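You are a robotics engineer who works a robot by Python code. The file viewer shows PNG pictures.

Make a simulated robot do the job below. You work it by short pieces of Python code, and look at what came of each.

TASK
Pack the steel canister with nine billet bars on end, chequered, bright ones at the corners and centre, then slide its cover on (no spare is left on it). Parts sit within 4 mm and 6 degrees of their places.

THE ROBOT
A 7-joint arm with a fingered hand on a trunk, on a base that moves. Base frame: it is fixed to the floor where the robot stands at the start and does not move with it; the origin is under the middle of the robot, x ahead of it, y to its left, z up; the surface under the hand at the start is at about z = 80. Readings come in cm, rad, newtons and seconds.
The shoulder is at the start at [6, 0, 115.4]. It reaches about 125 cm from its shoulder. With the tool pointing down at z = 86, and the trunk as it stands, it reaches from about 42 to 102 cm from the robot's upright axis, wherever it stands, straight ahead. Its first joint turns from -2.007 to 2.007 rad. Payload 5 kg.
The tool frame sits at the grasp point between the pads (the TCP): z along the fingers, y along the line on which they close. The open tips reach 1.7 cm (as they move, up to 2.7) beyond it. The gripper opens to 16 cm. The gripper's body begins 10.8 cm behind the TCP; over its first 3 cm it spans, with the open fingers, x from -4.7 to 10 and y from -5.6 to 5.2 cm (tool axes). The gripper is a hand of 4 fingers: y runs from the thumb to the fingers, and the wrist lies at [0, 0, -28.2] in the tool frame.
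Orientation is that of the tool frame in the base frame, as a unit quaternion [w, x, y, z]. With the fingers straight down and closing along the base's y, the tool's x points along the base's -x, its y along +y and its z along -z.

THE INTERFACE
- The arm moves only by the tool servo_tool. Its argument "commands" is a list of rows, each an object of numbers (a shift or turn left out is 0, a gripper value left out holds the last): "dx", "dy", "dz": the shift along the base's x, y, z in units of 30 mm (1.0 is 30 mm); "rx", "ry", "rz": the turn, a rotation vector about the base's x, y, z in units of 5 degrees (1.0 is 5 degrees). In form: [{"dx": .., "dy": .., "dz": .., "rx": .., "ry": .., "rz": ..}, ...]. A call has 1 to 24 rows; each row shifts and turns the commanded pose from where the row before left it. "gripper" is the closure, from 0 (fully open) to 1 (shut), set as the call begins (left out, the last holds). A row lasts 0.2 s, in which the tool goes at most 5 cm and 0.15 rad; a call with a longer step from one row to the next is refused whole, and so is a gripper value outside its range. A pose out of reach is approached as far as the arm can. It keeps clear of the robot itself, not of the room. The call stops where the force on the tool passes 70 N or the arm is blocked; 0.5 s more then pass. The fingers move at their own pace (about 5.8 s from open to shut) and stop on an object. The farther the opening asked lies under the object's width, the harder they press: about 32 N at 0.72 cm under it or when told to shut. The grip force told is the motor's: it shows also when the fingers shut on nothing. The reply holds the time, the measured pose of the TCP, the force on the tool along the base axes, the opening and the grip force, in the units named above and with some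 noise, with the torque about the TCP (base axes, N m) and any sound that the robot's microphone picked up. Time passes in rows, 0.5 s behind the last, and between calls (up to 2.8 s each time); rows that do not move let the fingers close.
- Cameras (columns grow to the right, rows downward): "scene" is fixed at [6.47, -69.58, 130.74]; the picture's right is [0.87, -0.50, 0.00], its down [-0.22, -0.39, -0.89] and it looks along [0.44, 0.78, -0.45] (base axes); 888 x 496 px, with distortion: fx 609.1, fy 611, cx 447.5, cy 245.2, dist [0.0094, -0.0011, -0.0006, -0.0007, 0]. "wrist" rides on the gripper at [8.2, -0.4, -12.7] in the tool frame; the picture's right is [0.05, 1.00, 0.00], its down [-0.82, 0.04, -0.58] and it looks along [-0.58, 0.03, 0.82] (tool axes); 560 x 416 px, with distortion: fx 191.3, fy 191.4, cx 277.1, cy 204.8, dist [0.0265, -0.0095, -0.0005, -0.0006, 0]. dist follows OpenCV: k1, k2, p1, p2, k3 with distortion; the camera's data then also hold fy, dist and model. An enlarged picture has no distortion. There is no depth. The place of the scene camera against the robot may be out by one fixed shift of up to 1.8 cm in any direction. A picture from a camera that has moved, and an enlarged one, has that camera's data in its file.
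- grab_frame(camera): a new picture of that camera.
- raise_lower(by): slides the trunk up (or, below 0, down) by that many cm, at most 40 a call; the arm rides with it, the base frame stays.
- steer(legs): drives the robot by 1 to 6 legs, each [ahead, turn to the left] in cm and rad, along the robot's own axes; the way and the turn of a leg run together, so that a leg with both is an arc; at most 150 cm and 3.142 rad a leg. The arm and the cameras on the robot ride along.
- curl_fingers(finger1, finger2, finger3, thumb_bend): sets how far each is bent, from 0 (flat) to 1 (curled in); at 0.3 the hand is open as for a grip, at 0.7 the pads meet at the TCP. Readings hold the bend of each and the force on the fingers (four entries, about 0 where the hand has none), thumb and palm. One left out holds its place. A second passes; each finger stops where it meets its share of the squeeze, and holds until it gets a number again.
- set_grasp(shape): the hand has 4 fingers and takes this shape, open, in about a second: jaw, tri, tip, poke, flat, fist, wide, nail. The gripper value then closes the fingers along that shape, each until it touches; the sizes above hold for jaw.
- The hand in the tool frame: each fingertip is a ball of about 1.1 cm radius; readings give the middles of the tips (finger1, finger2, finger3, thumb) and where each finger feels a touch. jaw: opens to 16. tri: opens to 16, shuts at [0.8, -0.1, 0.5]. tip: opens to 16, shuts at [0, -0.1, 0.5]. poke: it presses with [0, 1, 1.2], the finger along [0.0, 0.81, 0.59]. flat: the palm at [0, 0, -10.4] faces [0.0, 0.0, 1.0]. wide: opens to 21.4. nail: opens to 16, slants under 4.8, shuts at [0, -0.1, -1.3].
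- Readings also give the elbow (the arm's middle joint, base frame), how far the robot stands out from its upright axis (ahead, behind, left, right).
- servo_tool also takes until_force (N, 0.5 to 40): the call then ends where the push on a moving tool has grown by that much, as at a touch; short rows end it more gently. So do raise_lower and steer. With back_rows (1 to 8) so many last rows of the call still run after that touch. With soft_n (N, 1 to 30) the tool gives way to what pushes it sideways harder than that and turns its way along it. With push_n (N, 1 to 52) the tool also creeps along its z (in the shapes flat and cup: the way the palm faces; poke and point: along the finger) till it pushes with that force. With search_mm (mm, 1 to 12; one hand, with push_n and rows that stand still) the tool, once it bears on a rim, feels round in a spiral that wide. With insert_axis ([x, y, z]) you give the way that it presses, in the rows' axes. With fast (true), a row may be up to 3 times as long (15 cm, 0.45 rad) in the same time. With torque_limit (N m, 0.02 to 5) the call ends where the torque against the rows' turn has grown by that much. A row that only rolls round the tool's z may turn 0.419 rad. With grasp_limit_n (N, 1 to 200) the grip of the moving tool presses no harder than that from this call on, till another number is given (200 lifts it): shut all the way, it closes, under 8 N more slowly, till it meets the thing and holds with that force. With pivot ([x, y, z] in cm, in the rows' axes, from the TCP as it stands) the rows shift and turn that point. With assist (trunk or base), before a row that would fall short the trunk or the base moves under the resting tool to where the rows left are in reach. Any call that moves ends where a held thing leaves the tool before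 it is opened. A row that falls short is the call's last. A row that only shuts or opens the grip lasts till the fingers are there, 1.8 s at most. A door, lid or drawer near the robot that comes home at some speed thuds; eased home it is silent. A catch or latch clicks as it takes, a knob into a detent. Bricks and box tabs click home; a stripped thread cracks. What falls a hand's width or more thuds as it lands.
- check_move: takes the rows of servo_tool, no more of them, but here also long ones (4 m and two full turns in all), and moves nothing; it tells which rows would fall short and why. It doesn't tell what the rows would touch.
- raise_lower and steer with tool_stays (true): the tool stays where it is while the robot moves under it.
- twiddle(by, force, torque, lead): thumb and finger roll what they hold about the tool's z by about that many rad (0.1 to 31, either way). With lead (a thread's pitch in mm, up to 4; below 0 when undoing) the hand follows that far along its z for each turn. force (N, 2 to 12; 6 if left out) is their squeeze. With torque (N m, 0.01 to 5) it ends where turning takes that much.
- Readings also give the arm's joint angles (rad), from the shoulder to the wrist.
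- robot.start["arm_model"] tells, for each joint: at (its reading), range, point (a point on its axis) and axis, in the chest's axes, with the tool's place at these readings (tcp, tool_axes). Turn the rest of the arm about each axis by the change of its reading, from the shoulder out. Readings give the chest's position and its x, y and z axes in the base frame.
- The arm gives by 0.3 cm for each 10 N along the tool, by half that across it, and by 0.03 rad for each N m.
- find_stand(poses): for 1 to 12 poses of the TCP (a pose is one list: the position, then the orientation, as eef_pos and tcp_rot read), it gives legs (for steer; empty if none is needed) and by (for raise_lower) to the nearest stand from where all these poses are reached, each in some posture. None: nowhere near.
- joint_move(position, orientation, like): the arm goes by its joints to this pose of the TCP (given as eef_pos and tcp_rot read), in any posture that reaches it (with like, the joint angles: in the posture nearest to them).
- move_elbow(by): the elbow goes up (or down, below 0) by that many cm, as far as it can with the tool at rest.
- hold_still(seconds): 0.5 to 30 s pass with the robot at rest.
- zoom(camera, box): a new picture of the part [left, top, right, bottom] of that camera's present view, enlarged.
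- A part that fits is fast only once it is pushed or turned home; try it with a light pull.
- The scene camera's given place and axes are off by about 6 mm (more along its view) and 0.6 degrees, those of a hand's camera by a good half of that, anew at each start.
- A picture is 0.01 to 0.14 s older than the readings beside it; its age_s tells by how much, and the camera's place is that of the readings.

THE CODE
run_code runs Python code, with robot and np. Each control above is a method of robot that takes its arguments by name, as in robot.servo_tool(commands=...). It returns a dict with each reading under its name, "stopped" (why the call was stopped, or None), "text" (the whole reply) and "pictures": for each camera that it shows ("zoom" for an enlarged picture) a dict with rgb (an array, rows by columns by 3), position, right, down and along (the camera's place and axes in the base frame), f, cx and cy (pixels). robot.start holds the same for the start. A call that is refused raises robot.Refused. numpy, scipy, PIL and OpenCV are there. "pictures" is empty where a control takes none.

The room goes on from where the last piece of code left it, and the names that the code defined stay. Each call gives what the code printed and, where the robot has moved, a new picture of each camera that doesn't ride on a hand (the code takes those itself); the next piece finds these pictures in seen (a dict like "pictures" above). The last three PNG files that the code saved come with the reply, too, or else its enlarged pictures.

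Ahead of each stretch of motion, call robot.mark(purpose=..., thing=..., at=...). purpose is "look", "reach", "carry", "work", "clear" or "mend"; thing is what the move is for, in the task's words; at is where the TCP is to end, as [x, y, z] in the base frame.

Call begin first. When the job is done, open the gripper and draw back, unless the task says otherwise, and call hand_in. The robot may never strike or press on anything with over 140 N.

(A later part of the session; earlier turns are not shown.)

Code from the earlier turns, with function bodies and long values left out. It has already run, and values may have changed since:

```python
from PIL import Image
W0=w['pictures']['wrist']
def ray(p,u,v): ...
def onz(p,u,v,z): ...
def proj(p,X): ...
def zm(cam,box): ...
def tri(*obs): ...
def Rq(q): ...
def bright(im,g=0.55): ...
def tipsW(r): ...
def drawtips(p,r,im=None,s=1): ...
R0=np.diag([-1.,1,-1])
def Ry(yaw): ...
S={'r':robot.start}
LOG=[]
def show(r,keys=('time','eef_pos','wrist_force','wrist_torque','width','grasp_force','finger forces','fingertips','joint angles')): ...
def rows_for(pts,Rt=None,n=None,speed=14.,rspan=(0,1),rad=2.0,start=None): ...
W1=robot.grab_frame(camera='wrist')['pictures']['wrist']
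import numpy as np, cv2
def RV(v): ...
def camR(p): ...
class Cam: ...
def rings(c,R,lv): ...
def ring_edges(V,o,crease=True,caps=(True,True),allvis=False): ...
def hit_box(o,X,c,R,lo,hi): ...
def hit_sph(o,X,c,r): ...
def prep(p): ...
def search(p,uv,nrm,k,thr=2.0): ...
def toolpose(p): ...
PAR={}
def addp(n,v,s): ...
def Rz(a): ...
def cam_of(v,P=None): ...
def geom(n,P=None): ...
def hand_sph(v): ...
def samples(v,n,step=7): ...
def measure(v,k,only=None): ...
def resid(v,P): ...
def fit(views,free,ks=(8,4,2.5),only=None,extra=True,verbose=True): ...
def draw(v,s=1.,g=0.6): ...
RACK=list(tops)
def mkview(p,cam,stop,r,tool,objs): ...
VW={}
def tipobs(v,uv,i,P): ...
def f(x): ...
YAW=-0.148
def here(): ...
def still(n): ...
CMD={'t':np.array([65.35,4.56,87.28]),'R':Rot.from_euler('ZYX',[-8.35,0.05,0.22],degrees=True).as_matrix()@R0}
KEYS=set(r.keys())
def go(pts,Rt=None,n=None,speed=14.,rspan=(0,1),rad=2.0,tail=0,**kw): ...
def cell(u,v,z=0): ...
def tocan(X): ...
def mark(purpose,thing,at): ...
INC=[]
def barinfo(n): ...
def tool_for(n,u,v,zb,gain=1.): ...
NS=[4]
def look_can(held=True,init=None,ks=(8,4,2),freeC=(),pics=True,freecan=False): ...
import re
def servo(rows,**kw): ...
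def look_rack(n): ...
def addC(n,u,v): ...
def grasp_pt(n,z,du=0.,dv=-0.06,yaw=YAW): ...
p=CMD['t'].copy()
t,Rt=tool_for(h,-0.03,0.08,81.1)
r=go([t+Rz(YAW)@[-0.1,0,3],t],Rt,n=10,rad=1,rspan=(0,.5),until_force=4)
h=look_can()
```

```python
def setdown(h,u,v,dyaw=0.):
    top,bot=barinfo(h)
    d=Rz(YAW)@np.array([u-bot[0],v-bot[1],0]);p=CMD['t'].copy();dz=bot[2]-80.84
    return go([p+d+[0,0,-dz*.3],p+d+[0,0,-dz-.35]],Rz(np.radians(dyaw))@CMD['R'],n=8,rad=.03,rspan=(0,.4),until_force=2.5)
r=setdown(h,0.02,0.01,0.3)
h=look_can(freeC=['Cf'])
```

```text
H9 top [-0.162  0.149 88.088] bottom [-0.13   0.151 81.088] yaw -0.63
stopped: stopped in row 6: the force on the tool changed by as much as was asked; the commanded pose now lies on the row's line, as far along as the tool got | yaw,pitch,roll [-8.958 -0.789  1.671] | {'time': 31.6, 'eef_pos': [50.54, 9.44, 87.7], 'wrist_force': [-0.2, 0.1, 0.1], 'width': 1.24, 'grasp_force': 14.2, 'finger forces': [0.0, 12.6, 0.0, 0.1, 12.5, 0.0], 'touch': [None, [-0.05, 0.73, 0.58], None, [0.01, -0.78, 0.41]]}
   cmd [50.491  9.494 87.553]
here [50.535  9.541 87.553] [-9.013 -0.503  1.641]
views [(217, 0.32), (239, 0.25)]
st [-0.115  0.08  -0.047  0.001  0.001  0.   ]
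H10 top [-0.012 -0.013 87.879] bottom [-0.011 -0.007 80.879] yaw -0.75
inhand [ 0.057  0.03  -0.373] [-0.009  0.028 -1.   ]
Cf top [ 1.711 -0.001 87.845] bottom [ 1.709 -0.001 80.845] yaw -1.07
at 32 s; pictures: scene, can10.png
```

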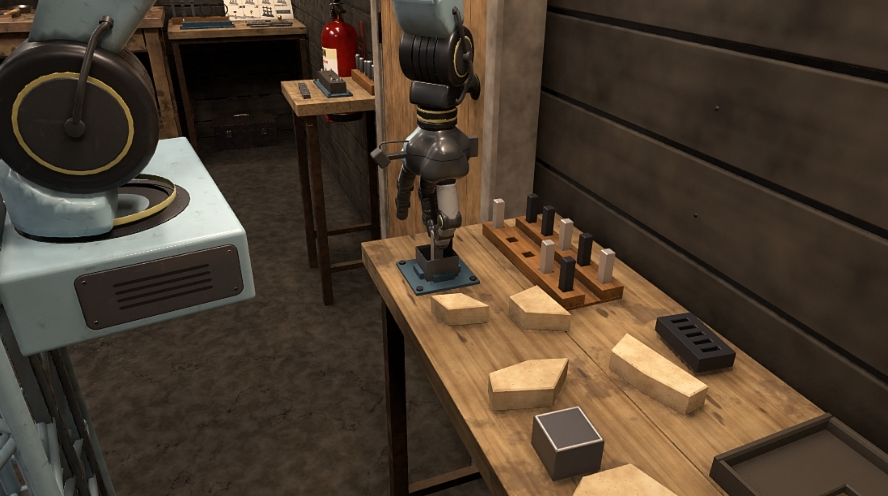

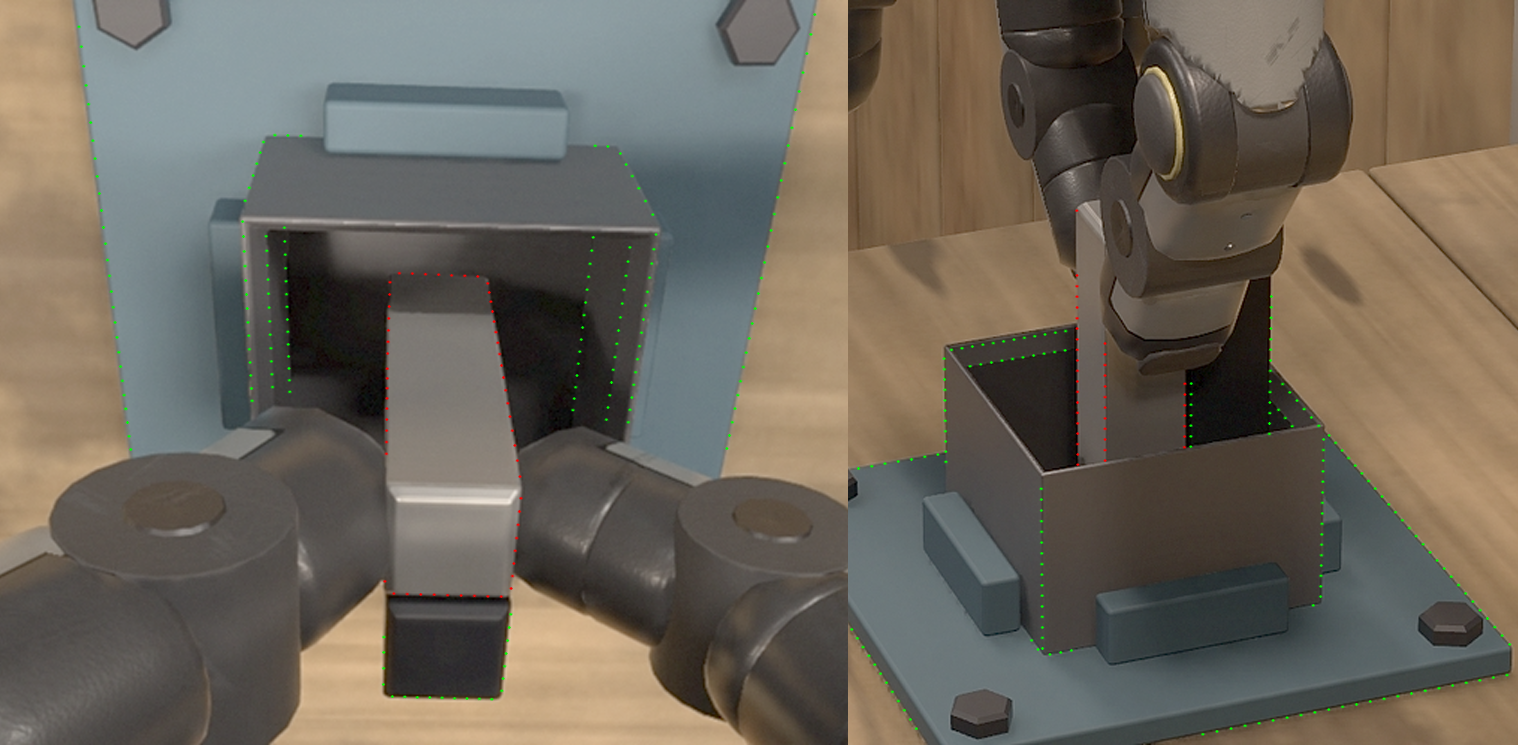

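```python
for uv in [(560,476),(640,478),(200,462),(20,457)]:
    X=onz(W1,uv[0]/2,uv[1]/2,79.83);print(X,tocan(X))
print(tocan([*PAR['B3'][:2],0]))
# groove on the wall: triangulate as a horizontal line from two wrist views
def plane(p,a,b):
    o,d1=ray(p,a[0]/2,a[1]/2);_,d2=ray(p,b[0]/2,b[1]/2);n=np.cross(d1,d2);return n/np.linalg.norm(n),o
n1,o1=plane(W1,(20,545),(690,560));n0,o0=plane(W0,(20,347),(240,362))
print('groove a',tocan(np.linalg.solve([n1,n0,[0,1,0]],[n1@o1,n0@o0,0])))
n0,o0=plane(W0,(20,497),(700,568))
print('groove b',tocan(np.linalg.solve([n1,n0,[0,1,0]],[n1@o1,n0@o0,0])))
Image.fromarray(bright(S['w']['rgb'],.8)).resize((1120,832),Image.LANCZOS).save('a.png')
z=zm('scene',[330,0,560,280]);Image.fromarray(bright(z['rgb'])).save('b.png')
c=cam_of(dict(p=z,cam='scene'));print(c.proj(np.array([cell(u,0,zz) for zz in(100,112) for u in (0,5,7)])))
```

```text
[82.019  3.662 79.83 ] [32.177 -1.341 79.83 ]
[82.909 10.914 79.83 ] [32.005  5.963 79.83 ]
[ 77.417 -27.634  79.83 ] [ 32.167 -32.973  79.83 ]
[ 75.477 -42.972  79.83 ] [ 32.474 -48.43   79.83 ]
[22.574  3.032  0.   ]
groove a [20.446 -6.763 95.983]
groove b [ 648.787   85.429 -326.743]
[[428.988 282.687]
 [482.738 276.365]
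 [503.724 273.896]
 [429.114 140.682]
 [486.115 136.567]
 [508.337 134.963]]
at 32 s; pictures: a.png, b.png
```

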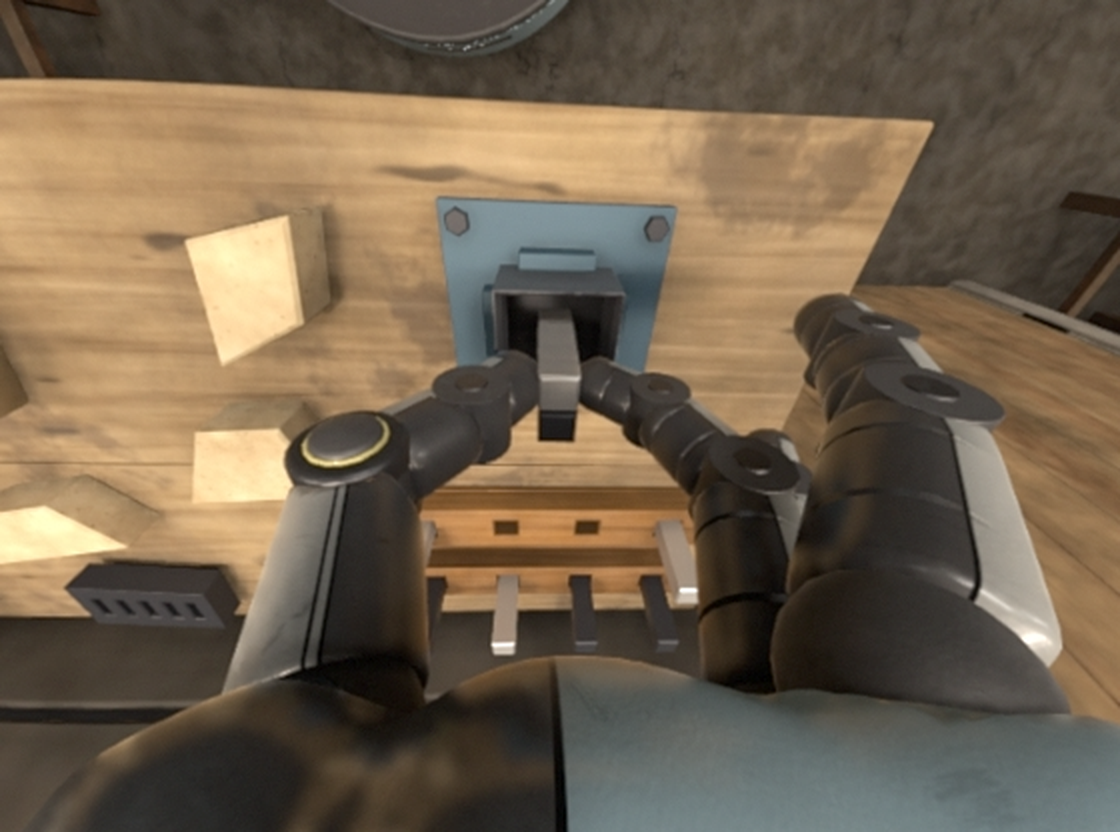

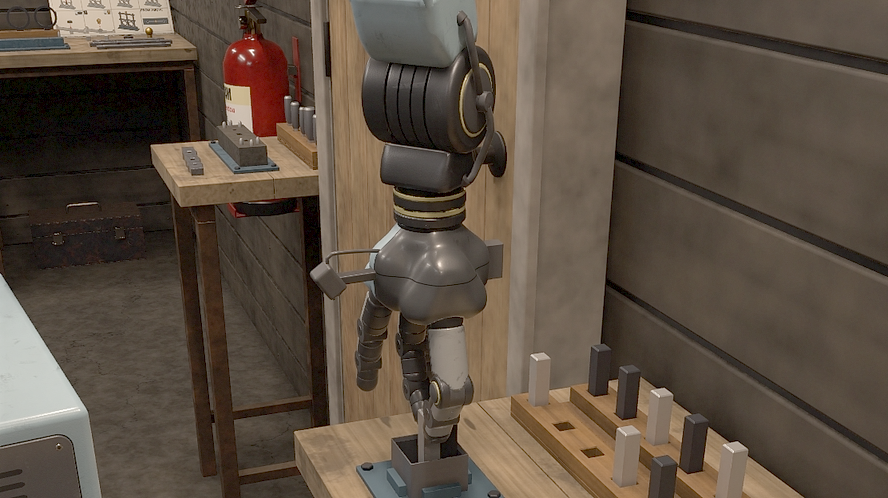

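```python
Image.fromarray(bright(W0['rgb'],.5)).resize((1120,832),Image.LANCZOS).save('a.png')
Image.fromarray(bright(robot.start['pictures']['scene']['rgb'],.5)).resize((1332,744),Image.LANCZOS).save('b.png')
SC0=robot.start['pictures']['scene']
for uv in [(716.5,107.5),(695.5,216)]:
    X,e=tri((SC0,*uv),(W0,543/2,470/2));print(X,e,tocan(X))
```

```text
[ 69.91  -18.374 109.421] [4.49, 4.49] [ 23.395 -24.901 109.421]
[ 80.107 -15.596  93.639] [0.06, 0.06] [ 33.08  -20.672  93.639]
at 32 s; pictures: a.png, b.png
```

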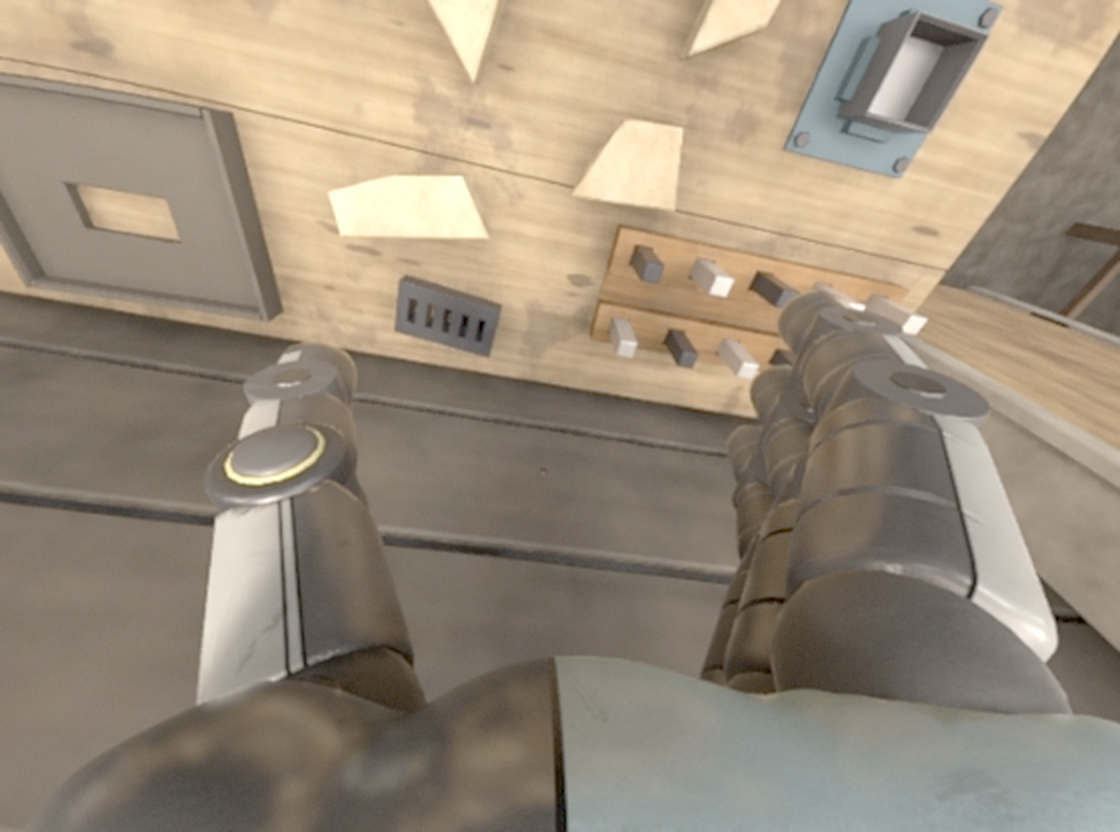

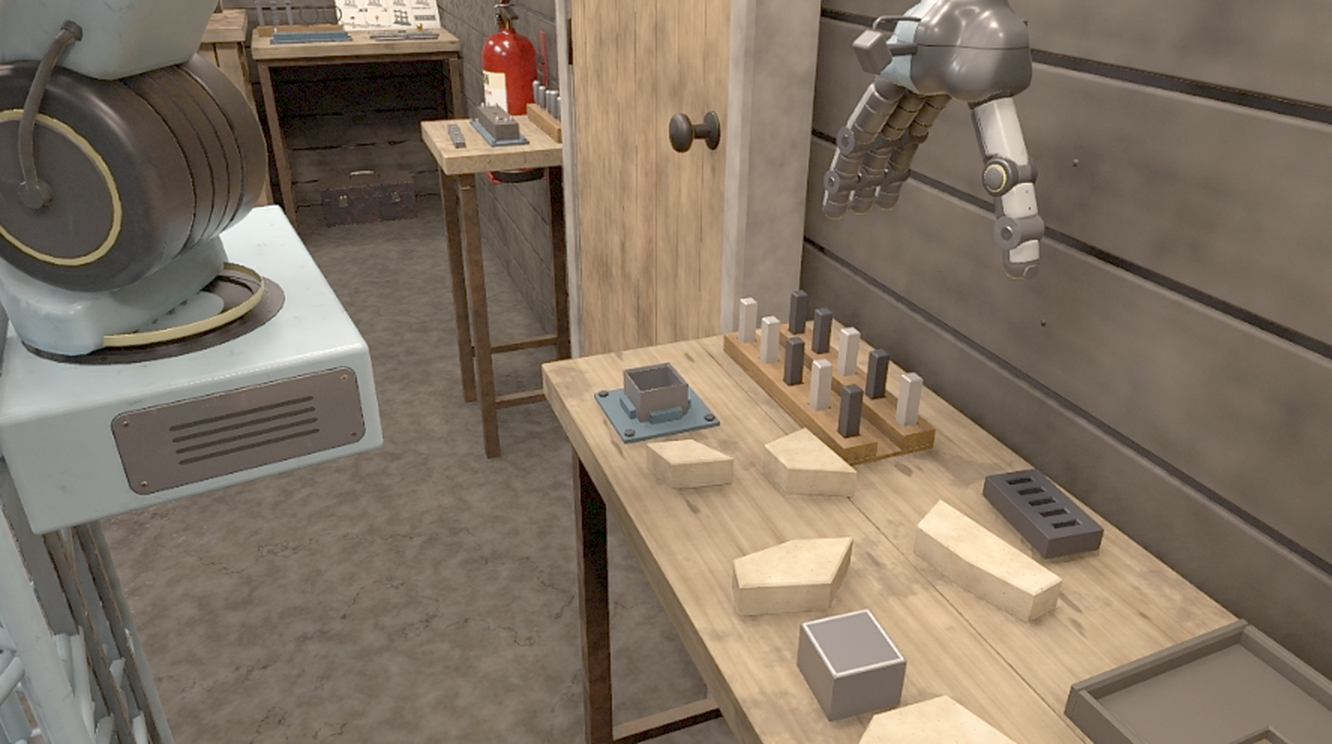

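```python
def onplane(p,uv,ax,val):
    o,d=ray(p,*uv)
    if p is SC0: o=o+PAR['sc'][:3];d=RV(PAR['sc'][3:])@d
    o=tocan(o);d=d@Rz(PAR['can'][2]);return o+d*(val-o[ax])/d[ax]
X=onplane(SC0,(804/1.5,240/1.5),0,33.1);print(X)
print(onplane(SC0,(750/1.5,150/1.5),1,X[1]),onplane(SC0,(738/1.5,200/1.5),1,X[1]),onplane(SC0,(724/1.5,250/1.5),1,X[1]))
print(onplane(W1,(775,440),0,33.1),onplane(W1,(835,315),1,X[1]))
print(tocan([*PAR['A4'][:2],0]),tocan([*PAR['B4'][:2],0]))
print('knob',onplane(SC0,(712/1.5,128/1.5),0,24.5))
```

```text
[33.1   27.161 87.244]
[ 23.709  27.161 100.986] [22.238 27.161 94.248] [20.396 27.161 87.255]
[ 33.1    45.087 102.618] [16.284 27.161 99.73 ]
[15.541  9.055  0.   ] [22.559  9.057  0.   ]
knob [ 24.5    41.799 100.851]
at 32 s; pictures: none, as the robot has not moved
```

```python
def release_and_reach(thing,cn,uv,n,thing2,z=87.35,du=0.0,dv=-0.08,yaw=YAW,nrows=16,zt=92.,op=0.83):
    p=CMD['t'].copy()
    mark('clear',thing,[p[0],p[1],zt])
    r=servo(still(1),gripper=op)
    addC(cn,*uv)
    assert r['width']>2.0 and r['finger forces'][1]<1
    g=grasp_pt(n,z,du=du,dv=dv)
    mark('reach',thing2,g)
    r=go([[p[0],p[1],zt],[g[0],g[1],92],g],Ry(yaw),n=nrows,rad=2,rspan=(.25,.8),gripper=0.83)
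    look_rack(n)
release_and_reach('bright billet bar','Cc',(-0.01,-0.01),'B3','dark billet bar')
```

```text
stopped: None | yaw,pitch,roll [-8.958 -0.789  1.671] | {'time': 33.1, 'eef_pos': [50.53, 9.44, 87.71], 'wrist_force': [-0.5, 0.0, -0.5], 'mean force': [0.18, 0.04, 0.2], 'width': 2.75, 'grasp_force': 0.0, 'finger forces': [0.0, 0.0, 0.0, 0.0, 0.0, 0.0]}
   cmd [50.491  9.494 87.553]
stopped: None | yaw,pitch,roll [-8.49  -0.017 -0.229] | {'time': 36.8, 'eef_pos': [73.29, 9.32, 87.32], 'wrist_force': [0.1, 0.4, -0.2], 'width': 2.75, 'grasp_force': 0.0, 'finger forces': [0.0, 0.0, 0.1, 0.0, 0.0, 0.1]}
   cmd [73.141  9.303 87.35 ]
here [73.247  9.355 87.206] [-8.507  0.079 -0.304]
views [(90, 0.47)]
st [-0.054  0.035  0.019  0.001  0.     0.   ] bar in tool [ 0.04  -0.015 -0.238]
at 37 s; pictures: scene, rack11.png
```

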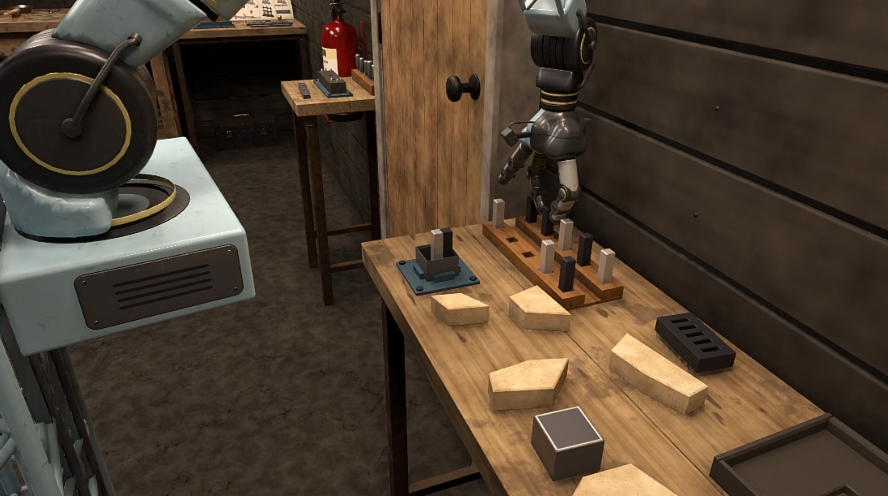

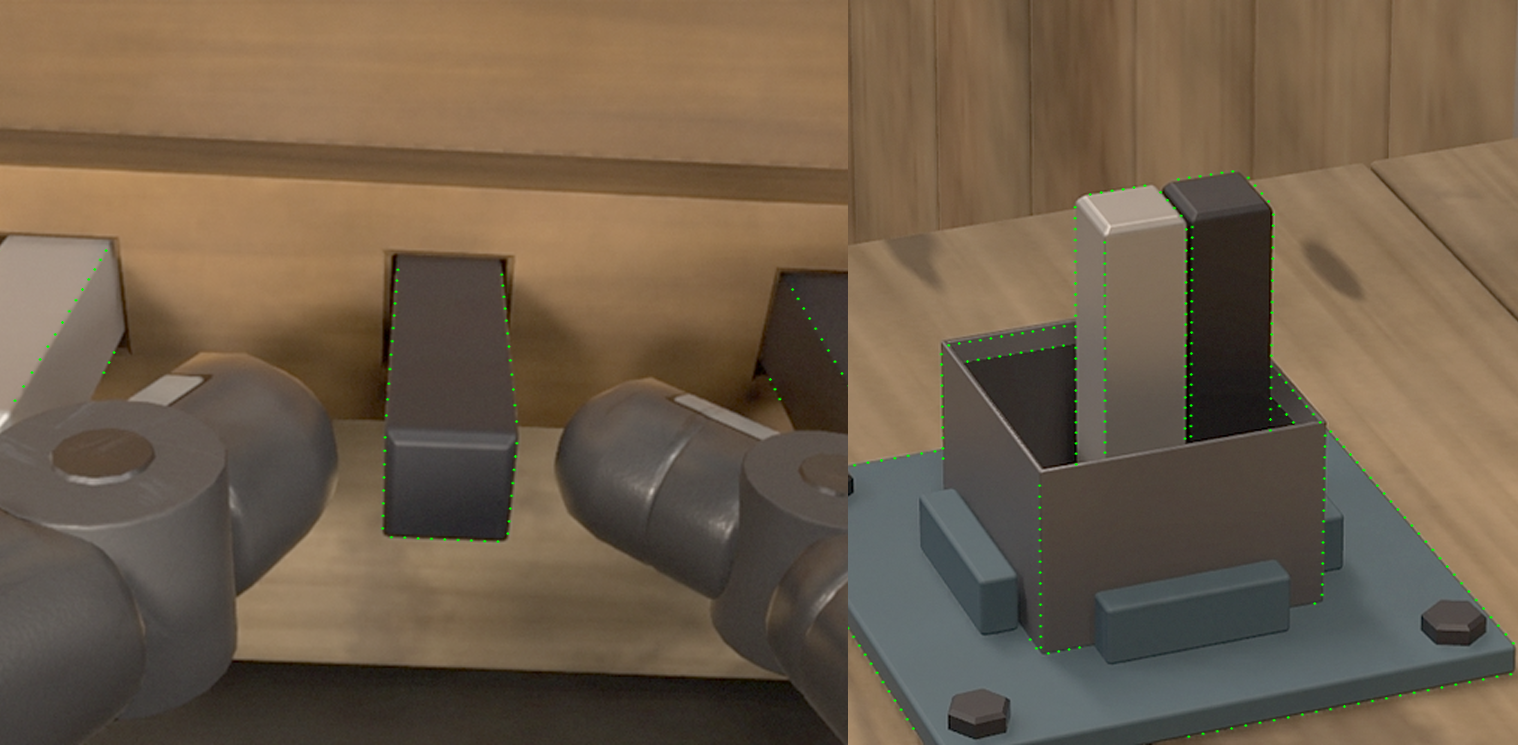

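```python
def Rc(yaw=YAW,roll=1.6): return Rz(yaw)@RV([np.radians(roll),0,0])@R0
def pinch(n,F=14):
    r=servo(still(1),gripper=1.0,grasp_limit_n=F)
    assert r['finger forces'][1]>F*.5 and r['width']>0.7
    RACK.remove(n)
    tb,Rb=S['inhand'];S['inhand']=(np.array([tb[0],0.02,tb[2]-0.04]),RV([0.027,0,0])@Rb)
pinch('B3')
p=CMD['t'].copy();mark('carry','dark billet bar',cell(-1.68,0,87.6))
r=go([[p[0],p[1],96.2],cell(-2.3,0,96.2),cell(-2.15,0,91.7)],Rc(),n=19,rad=2.0,rspan=(.3,.8))
h=look_can()
```

```text
stopped: None | yaw,pitch,roll [-8.49  -0.017 -0.229] | {'time': 38.3, 'eef_pos': [73.27, 9.34, 87.28], 'wrist_force': [0.3, -0.2, -0.2], 'mean force': [0.09, -0.04, 0.28], 'width': 1.27, 'grasp_force': 14.1, 'finger forces': [0.0, 11.9, 0.0, 0.0, 11.5, 0.1], 'touch': [None, [0.02, 0.69, 0.6], None, [0.01, -0.94, 0.25]]}
   cmd [73.141  9.303 87.35 ]
stopped: None | yaw,pitch,roll [-8.606 -0.125  1.389] | {'time': 42.5, 'eef_pos': [48.34, 9.97, 91.74], 'wrist_force': [-0.1, 0.2, -1.1], 'width': 1.28, 'grasp_force': 13.5, 'finger forces': [0.1, 11.8, 0.1, 0.0, 11.8, 0.0], 'touch': [None, [0.0, 0.66, 0.53], None, [0.06, -0.88, 0.28]]}
   cmd [48.25   9.971 91.7  ]
here [48.243 10.159 91.778] [-8.576  0.129  1.431]
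views [(228, 0.28), (347, 0.25)]
st [-0.106 -0.021 -0.082  0.     0.001 -0.   ]
H12 top [-2.371 -0.01  91.981] bottom [-2.35   0.104 84.982] yaw -0.46
inhand [ 0.085 -0.152 -0.288] [ 0.005  0.009 -1.   ]
at 43 s; pictures: scene, can12.png
```

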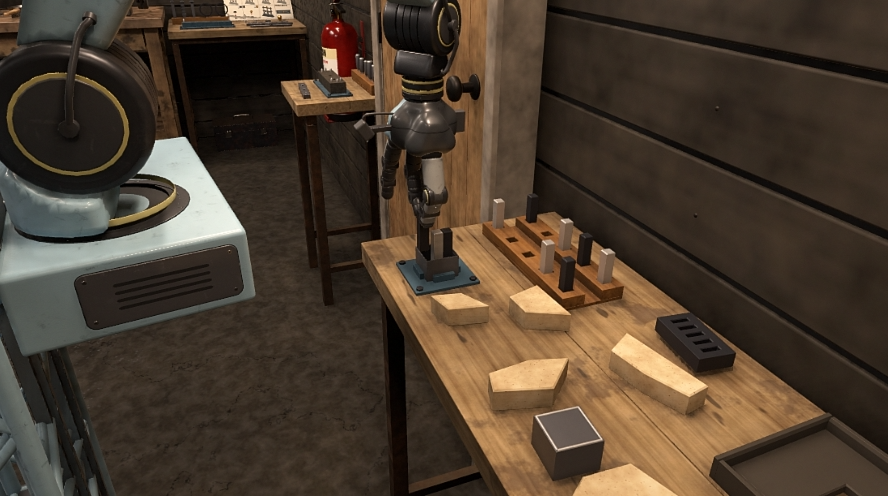

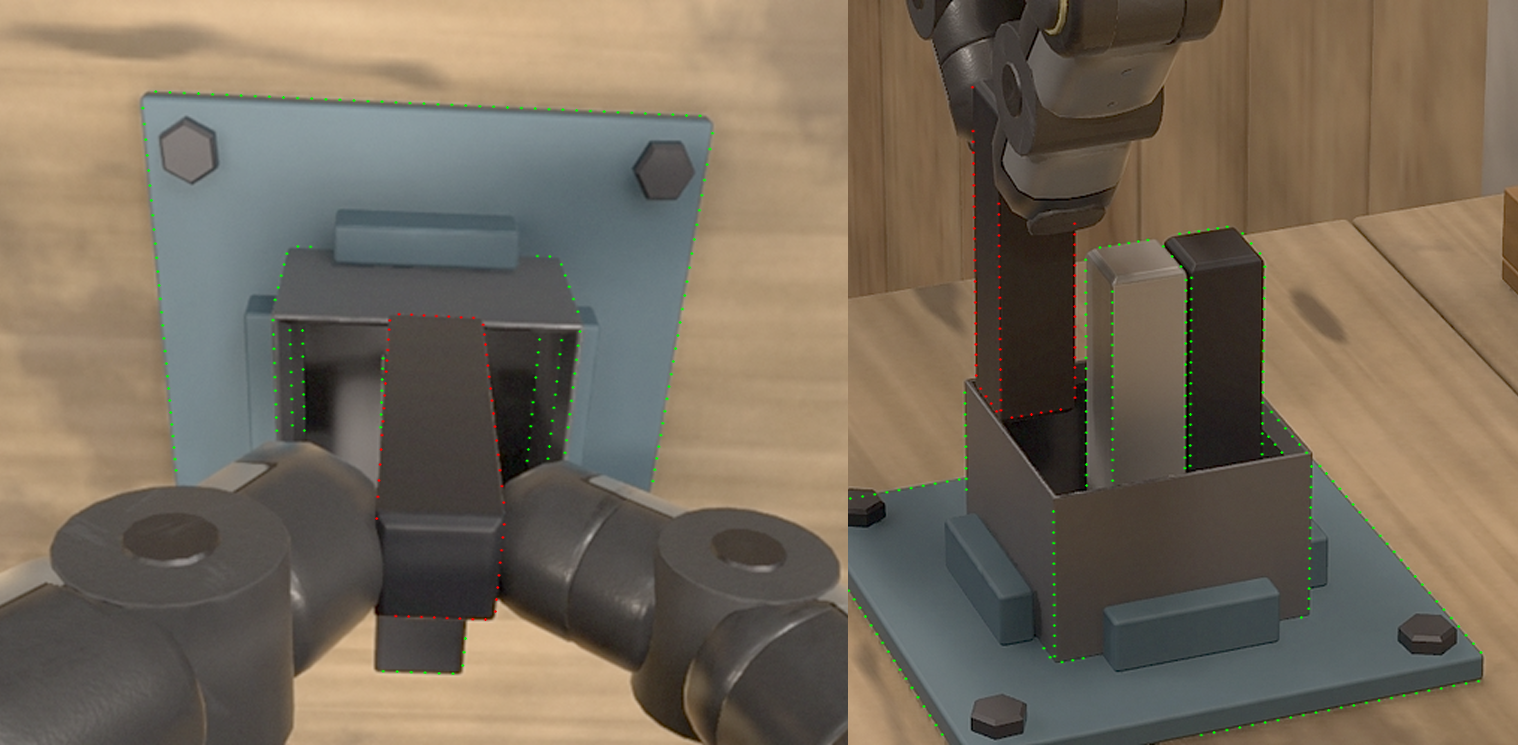

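```python
t,Rt=tool_for(h,-1.59,0.0,81.1)
r=go([t+[0,0,3.6],t],Rt,n=12,rad=.25,rspan=(0,.3),until_force=3)
h=look_can()
```

```text
stopped: None | yaw,pitch,roll [-8.026 -0.172  0.816] | {'time': 45.3, 'eef_pos': [48.98, 9.72, 87.9], 'wrist_force': [0.2, -0.6, -1.8], 'width': 1.28, 'grasp_force': 14.0, 'finger forces': [0.1, 11.8, 0.0, 0.0, 11.8, 0.0], 'touch': [None, [-0.08, 0.68, 0.71], None, [-0.03, -0.9, 0.31]]}
   cmd [49.023  9.865 87.818]
here [48.958  9.816 87.831] [-7.976 -0.163  0.701]
views [(182, 0.37), (257, 0.25)]
st [-0.067  0.04  -0.071  0.001  0.001 -0.001]
H13 top [-1.569 -0.171 88.058] bottom [-1.555 -0.113 81.058] yaw 0.64
inhand [ 0.071 -0.146 -0.301] [-0.001  0.004 -1.   ]
at 45 s; pictures: scene, can13.png
```

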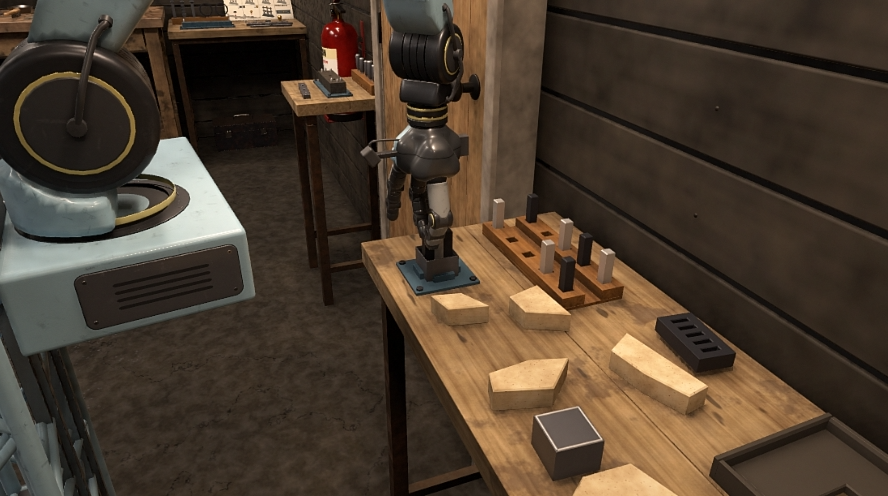

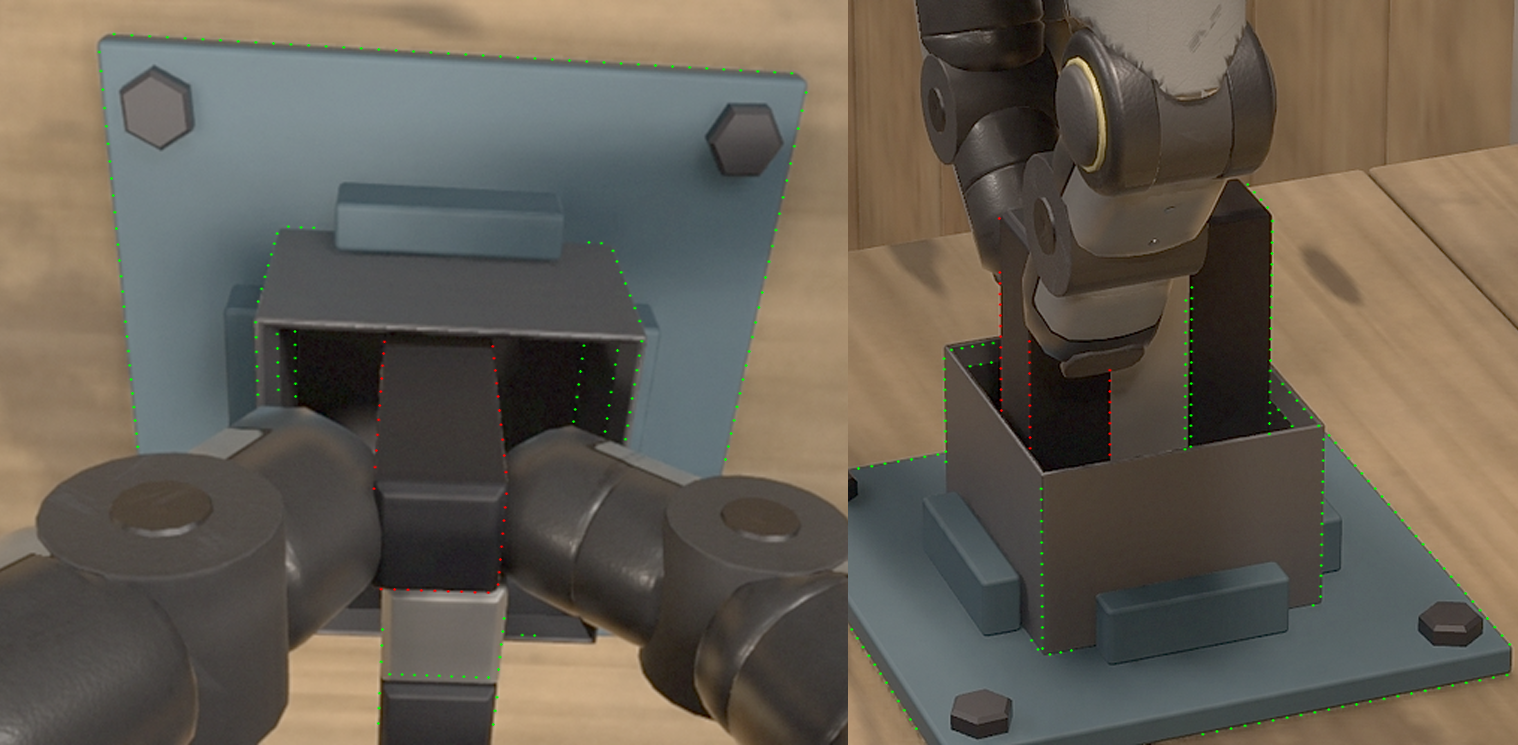

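```python
r=setdown(h,-1.64,0.01,-0.4)
h=look_can(freeC=['Cf','Cc'])
```

```text
H13 top [-1.569 -0.171 88.058] bottom [-1.555 -0.113 81.058] yaw 0.64
stopped: stopped in row 6: the force on the tool changed by as much as was asked; the commanded pose now lies on the row's line, as far along as the tool got | yaw,pitch,roll [-8.491 -0.3    0.597] | {'time': 47.0, 'eef_pos': [49.13, 9.93, 87.65], 'wrist_force': [0.3, 0.2, -0.7], 'width': 1.27, 'grasp_force': 14.4, 'finger forces': [0.1, 12.3, 0.1, 0.0, 12.3, 0.0], 'touch': [None, [0.02, 0.69, 0.57], None, [-0.04, -0.93, 0.3]]}
   cmd [48.957  9.999 87.677]
here [49.018 10.005 87.677] [-8.465 -0.136  0.697]
views [(196, 0.3), (269, 0.25)]
st [-0.115  0.029 -0.109  0.001  0.001 -0.001]
H14 top [-1.597 -0.012 88.286] bottom [-1.552  0.032 81.286] yaw -0.06
inhand [ 0.082 -0.16  -0.721] [ 0.004  0.006 -1.   ]
Cf top [ 1.689 -0.001 87.823] bottom [ 1.691 -0.002 80.823] yaw -0.22
Cc top [ 0.059  0.016 87.839] bottom [ 0.056  0.017 80.839] yaw -0.87
at 47 s; pictures: scene, can14.png
```

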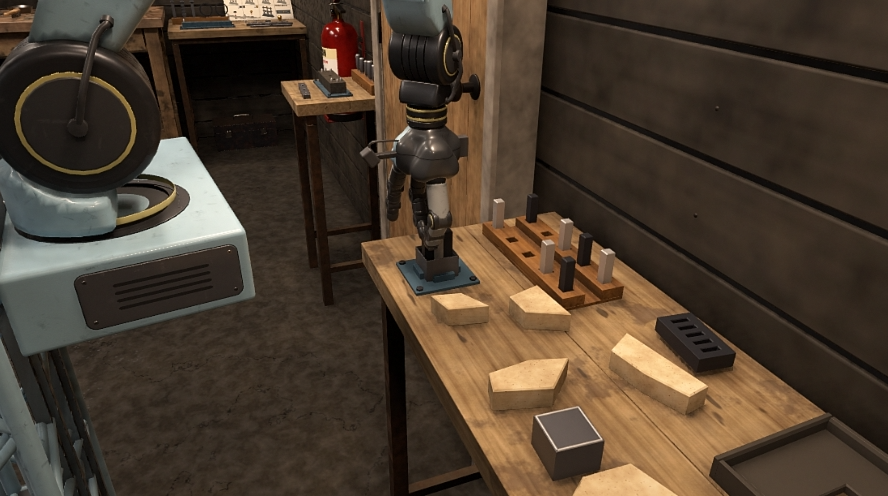

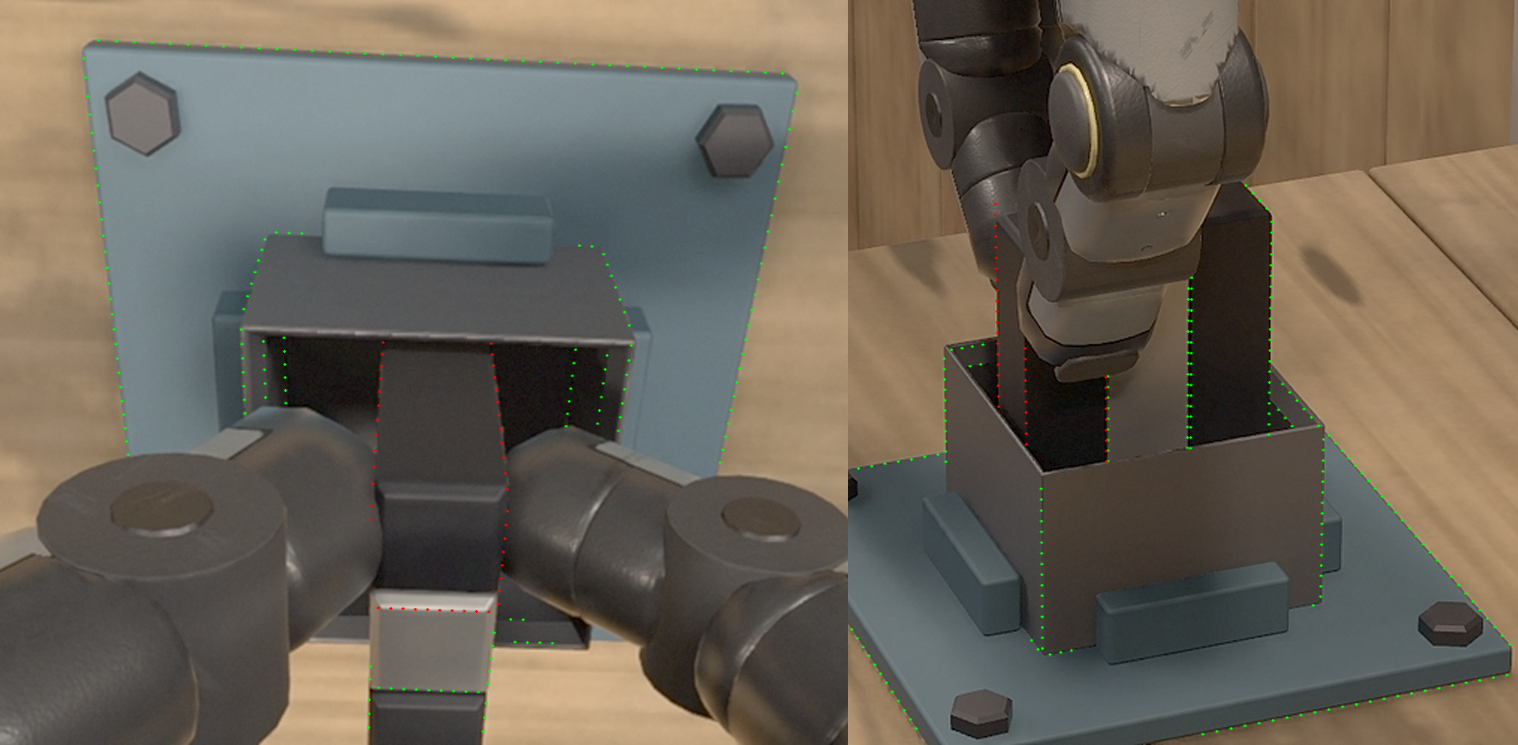

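```python
release_and_reach('dark billet bar','Cn',(-1.58,0.02),'B1','dark billet bar',du=-0.47,z=87.4,nrows=17)
fit([VW['s%d'%NS[0]]],INC,ks=(3,2),extra=False)
for n in INC: barinfo(n)
```

```text
stopped: None | yaw,pitch,roll [-8.492 -0.415  0.605] | {'time': 48.5, 'eef_pos': [49.13, 9.94, 87.67], 'wrist_force': [0.1, -0.6, 0.2], 'mean force': [-0.37, 0.03, 0.12], 'width': 2.8, 'grasp_force': 0.1, 'finger forces': [0.0, 0.0, 0.0, 0.0, 0.1, 0.0]}
   cmd [48.957  9.999 87.677]
stopped: None | yaw,pitch,roll [-8.376 -0.335  0.139] | {'time': 52.3, 'eef_pos': [70.89, -2.56, 87.33], 'wrist_force': [-0.1, -0.7, -0.2], 'width': 2.76, 'grasp_force': 0.1, 'finger forces': [0.1, 0.1, 0.0, 0.0, 0.0, 0.1]}
   cmd [70.968 -2.536 87.4  ]
here [70.987 -2.51  87.076] [-8.439 -0.171  0.117]
views [(85, 0.3)]
st [-0.053 -0.02   0.085 -0.001  0.    -0.001] bar in tool [-0.505  0.079 -0.293]
views [(312, 0.25)]
Cf top [ 1.672 -0.044 87.829] bottom [ 1.673 -0.044 80.829] yaw 0.28
Cc top [ 0.021 -0.037 87.83 ] bottom [ 0.02  -0.037 80.83 ] yaw 0.7
Cn top [-1.583 -0.028 87.831] bottom [-1.582 -0.029 80.831] yaw -0.16
at 52 s; pictures: scene, rack15.png
```

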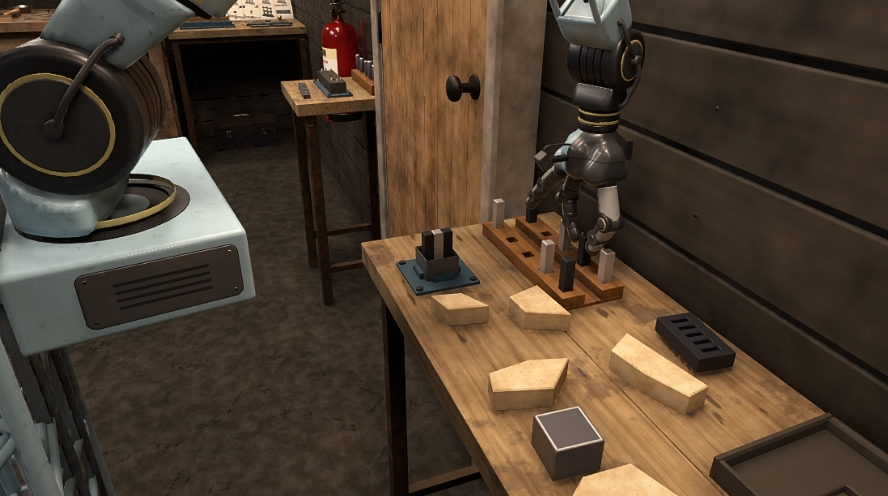

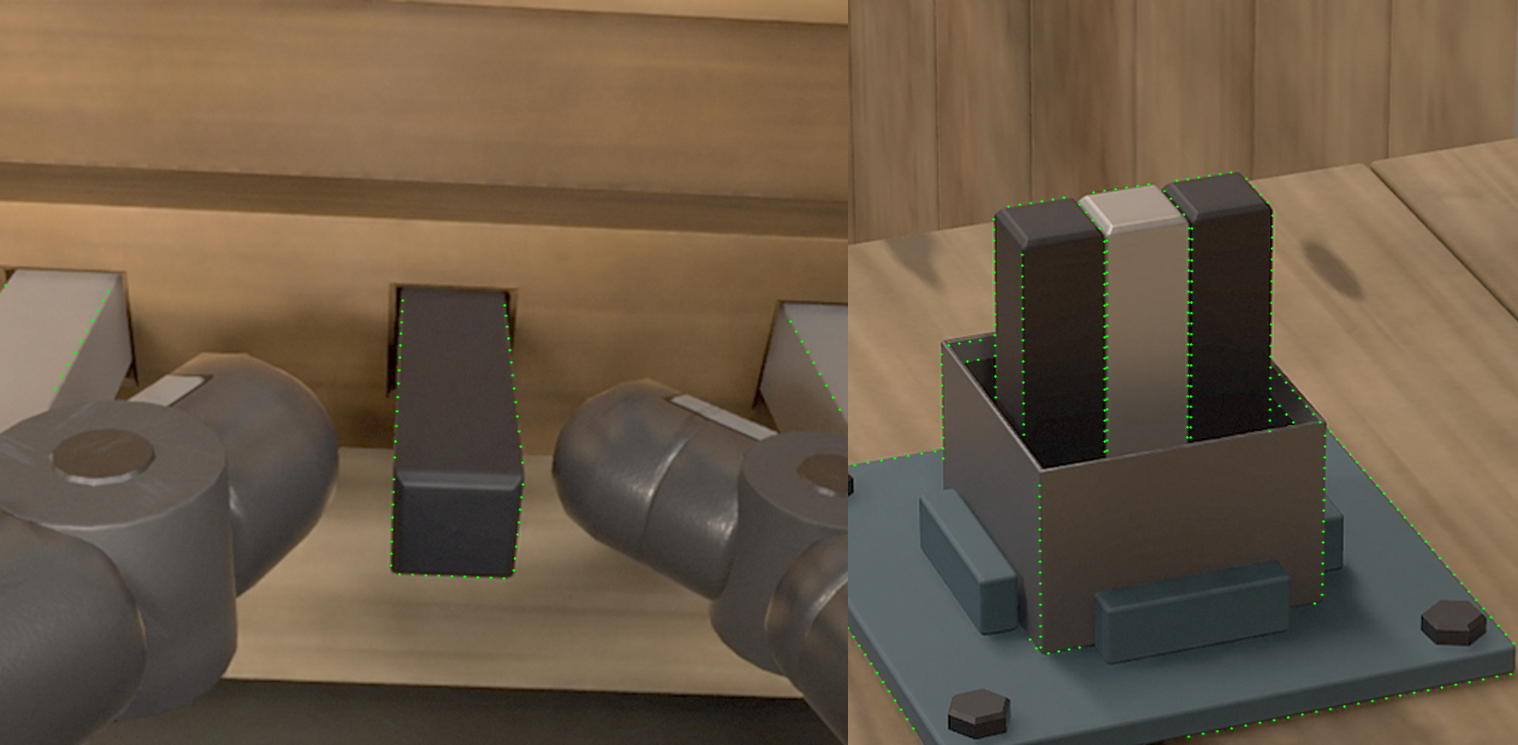

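```python
pinch('B1',18)
z=zm('wrist',[215,140,335,230])
p=CMD['t'].copy()
path=[[p[0],p[1],96.3],cell(0,3.4,96.3),cell(0,3.2,91.8)]
rows=rows_for(path,Rc(YAW-np.pi/2,1.0),24,rspan=(.28,.92),rad=2,start=(CMD['t'],CMD['R']))
print(max(np.radians(5)*np.linalg.norm([q['rx'],q['ry'],q['rz']]) for q in rows))
print(robot.check_move(commands=rows)['text'])
t=CMD['t'].copy();a=0
for q in rows:
    t+=3*np.array([q['dx'],q['dy'],q['dz']]);a+=5*q['rz'];print(tocan(t).round(1),round(a))
```

```text
stopped: None | yaw,pitch,roll [-8.376 -0.335  0.139] | {'time': 53.8, 'eef_pos': [70.89, -2.51, 87.32], 'wrist_force': [-0.2, -0.2, -0.1], 'mean force': [0.02, -0.07, 0.19], 'width': 1.41, 'grasp_force': 17.5, 'finger forces': [0.0, 15.0, 0.0, 0.0, 14.7, 0.1], 'touch': [None, [-0.05, 0.75, 0.54], None, [0.05, -0.96, 0.31]]}
   cmd [70.968 -2.536 87.4  ]
0.1378950405303493
every row is in reach
fingertips at the last pose, as now bent (base frame): [[62.5, 14.1, 92.6], [52.3, 12.6, 91.3], [61.6, 8.2, 92.6], [49.0, 13.1, 91.5]]
[22.1 -9.1 87.9] 0
[22.1 -9.1 88.6] 0
[22.1 -9.1 89.6] 0
[22.1 -9.1 90.9] 0
[22.1 -9.1 92.3] 0
[22.1 -9.1 93.9] 0
[21.8 -8.9 95.6] -1
[20.3 -8.1 96.3] -3
[18.6 -7.1 96.3] -8
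[16.8 -6.  96.3] -13
[14.9 -5.  96.3] -19
[13.  -3.9 96.3] -26
[11.1 -2.9 96.3] -34
[ 9.2 -1.8 96.3] -42
[ 7.4 -0.8 96.3] -50
[ 5.7  0.2 96.3] -58
[ 4.   1.2 96.3] -65
[ 2.4  2.  96.3] -72
[ 1.   2.8 96.2] -78
[ 0.1  3.3 95.2] -83
[ 0.   3.3 94. ] -87
[ 0.   3.3 93. ] -90
[ 0.   3.2 92.3] -90
[ 0.   3.2 91.8] -90
at 54 s; pictures: scene, 106_zoom.png
```

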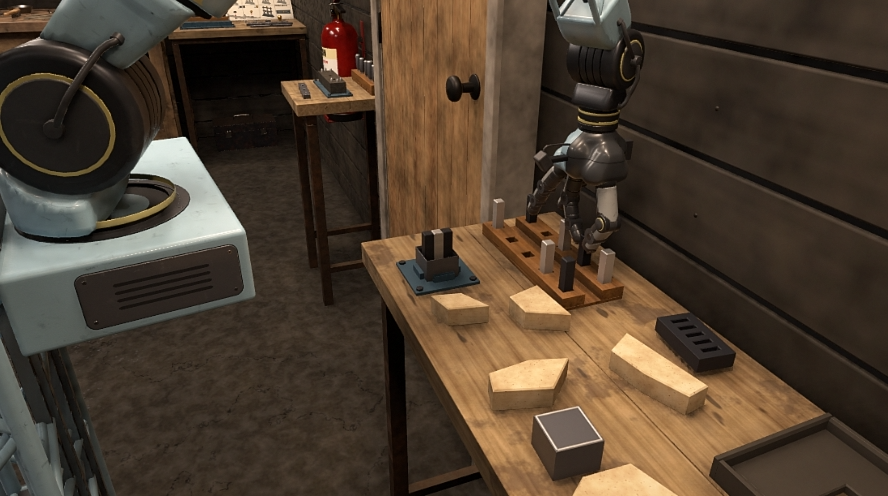

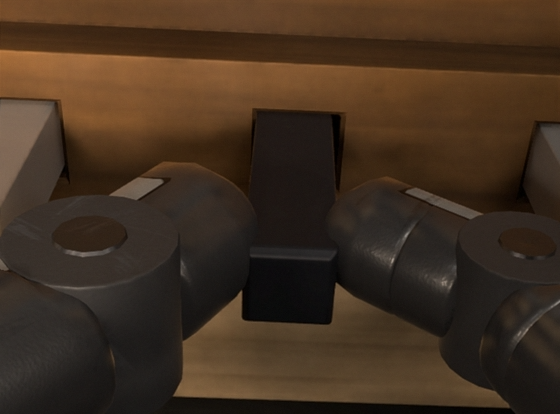

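```python
def look_held_rack():
    NS[0]+=1;k=str(NS[0]);r=S['r'];T=here()
    addp('st_'+k,np.zeros(6),[.07]*3+[.0015]*3)
    tb,Rb=S['inhand'];c=T[0]+T[1]@tb;R=T[1]@Rb;zz=R[:,2];yaw=np.arctan2(R[1,0],R[0,0])
    addp('H'+k,[*c,yaw,-zz[1],zz[0]],[.3,.3,.1,.2,.1,.1]);ob=RACK+['H'+k]
    a=VW['w'+k]=mkview(zm('wrist',[205,130,345,235]),'wrist',k,r,T,ob)
    uv=proj(SC0,c-[0,0,3])[0]
    b=VW['s'+k]=mkview(zm('scene',[int(uv[0]-55),int(uv[1]-41),int(uv[0]+55),int(uv[1]+41)]),'scene',k,r,T,ob)
    fit([a,b],['st_'+k,'H'+k],ks=(8,4,2),extra=False)
    c,R,_,_=geom('H'+k)[1];t=T[0]+PAR['st_'+k][:3];S['inhand']=(T[1].T@(c-t),T[1].T@R);print('inhand',S['inhand'][0],S['inhand'][1]);barinfo('H'+k)
    A=draw(a,1.8);B=draw(b,A.shape[0]/498)[:A.shape[0],330:1000]
    Image.fromarray(np.hstack([A[:B.shape[0],80:-80],B])).save('held%s.png'%k)
look_held_rack();print(S['r']['fingertips'])
```

```text
here [70.987 -2.464 87.062] [-8.409 -0.214  0.133]
views [(81, 0.27), (359, 0.25)]
inhand [-0.531 -0.15  -0.315] [[-1.     0.001 -0.015]
 [ 0.002  1.    -0.009]
 [ 0.015 -0.009 -1.   ]]
H16 top [22.599 -9.215 87.396] bottom [22.521 -9.137 80.397] yaw 0.02
[[3.0, 11.24, -0.62], [-0.05, 1.43, 0.53], [-3.04, 11.25, -0.64], [0.01, -1.88, 0.27]]
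at 54 s; pictures: held16.png
```

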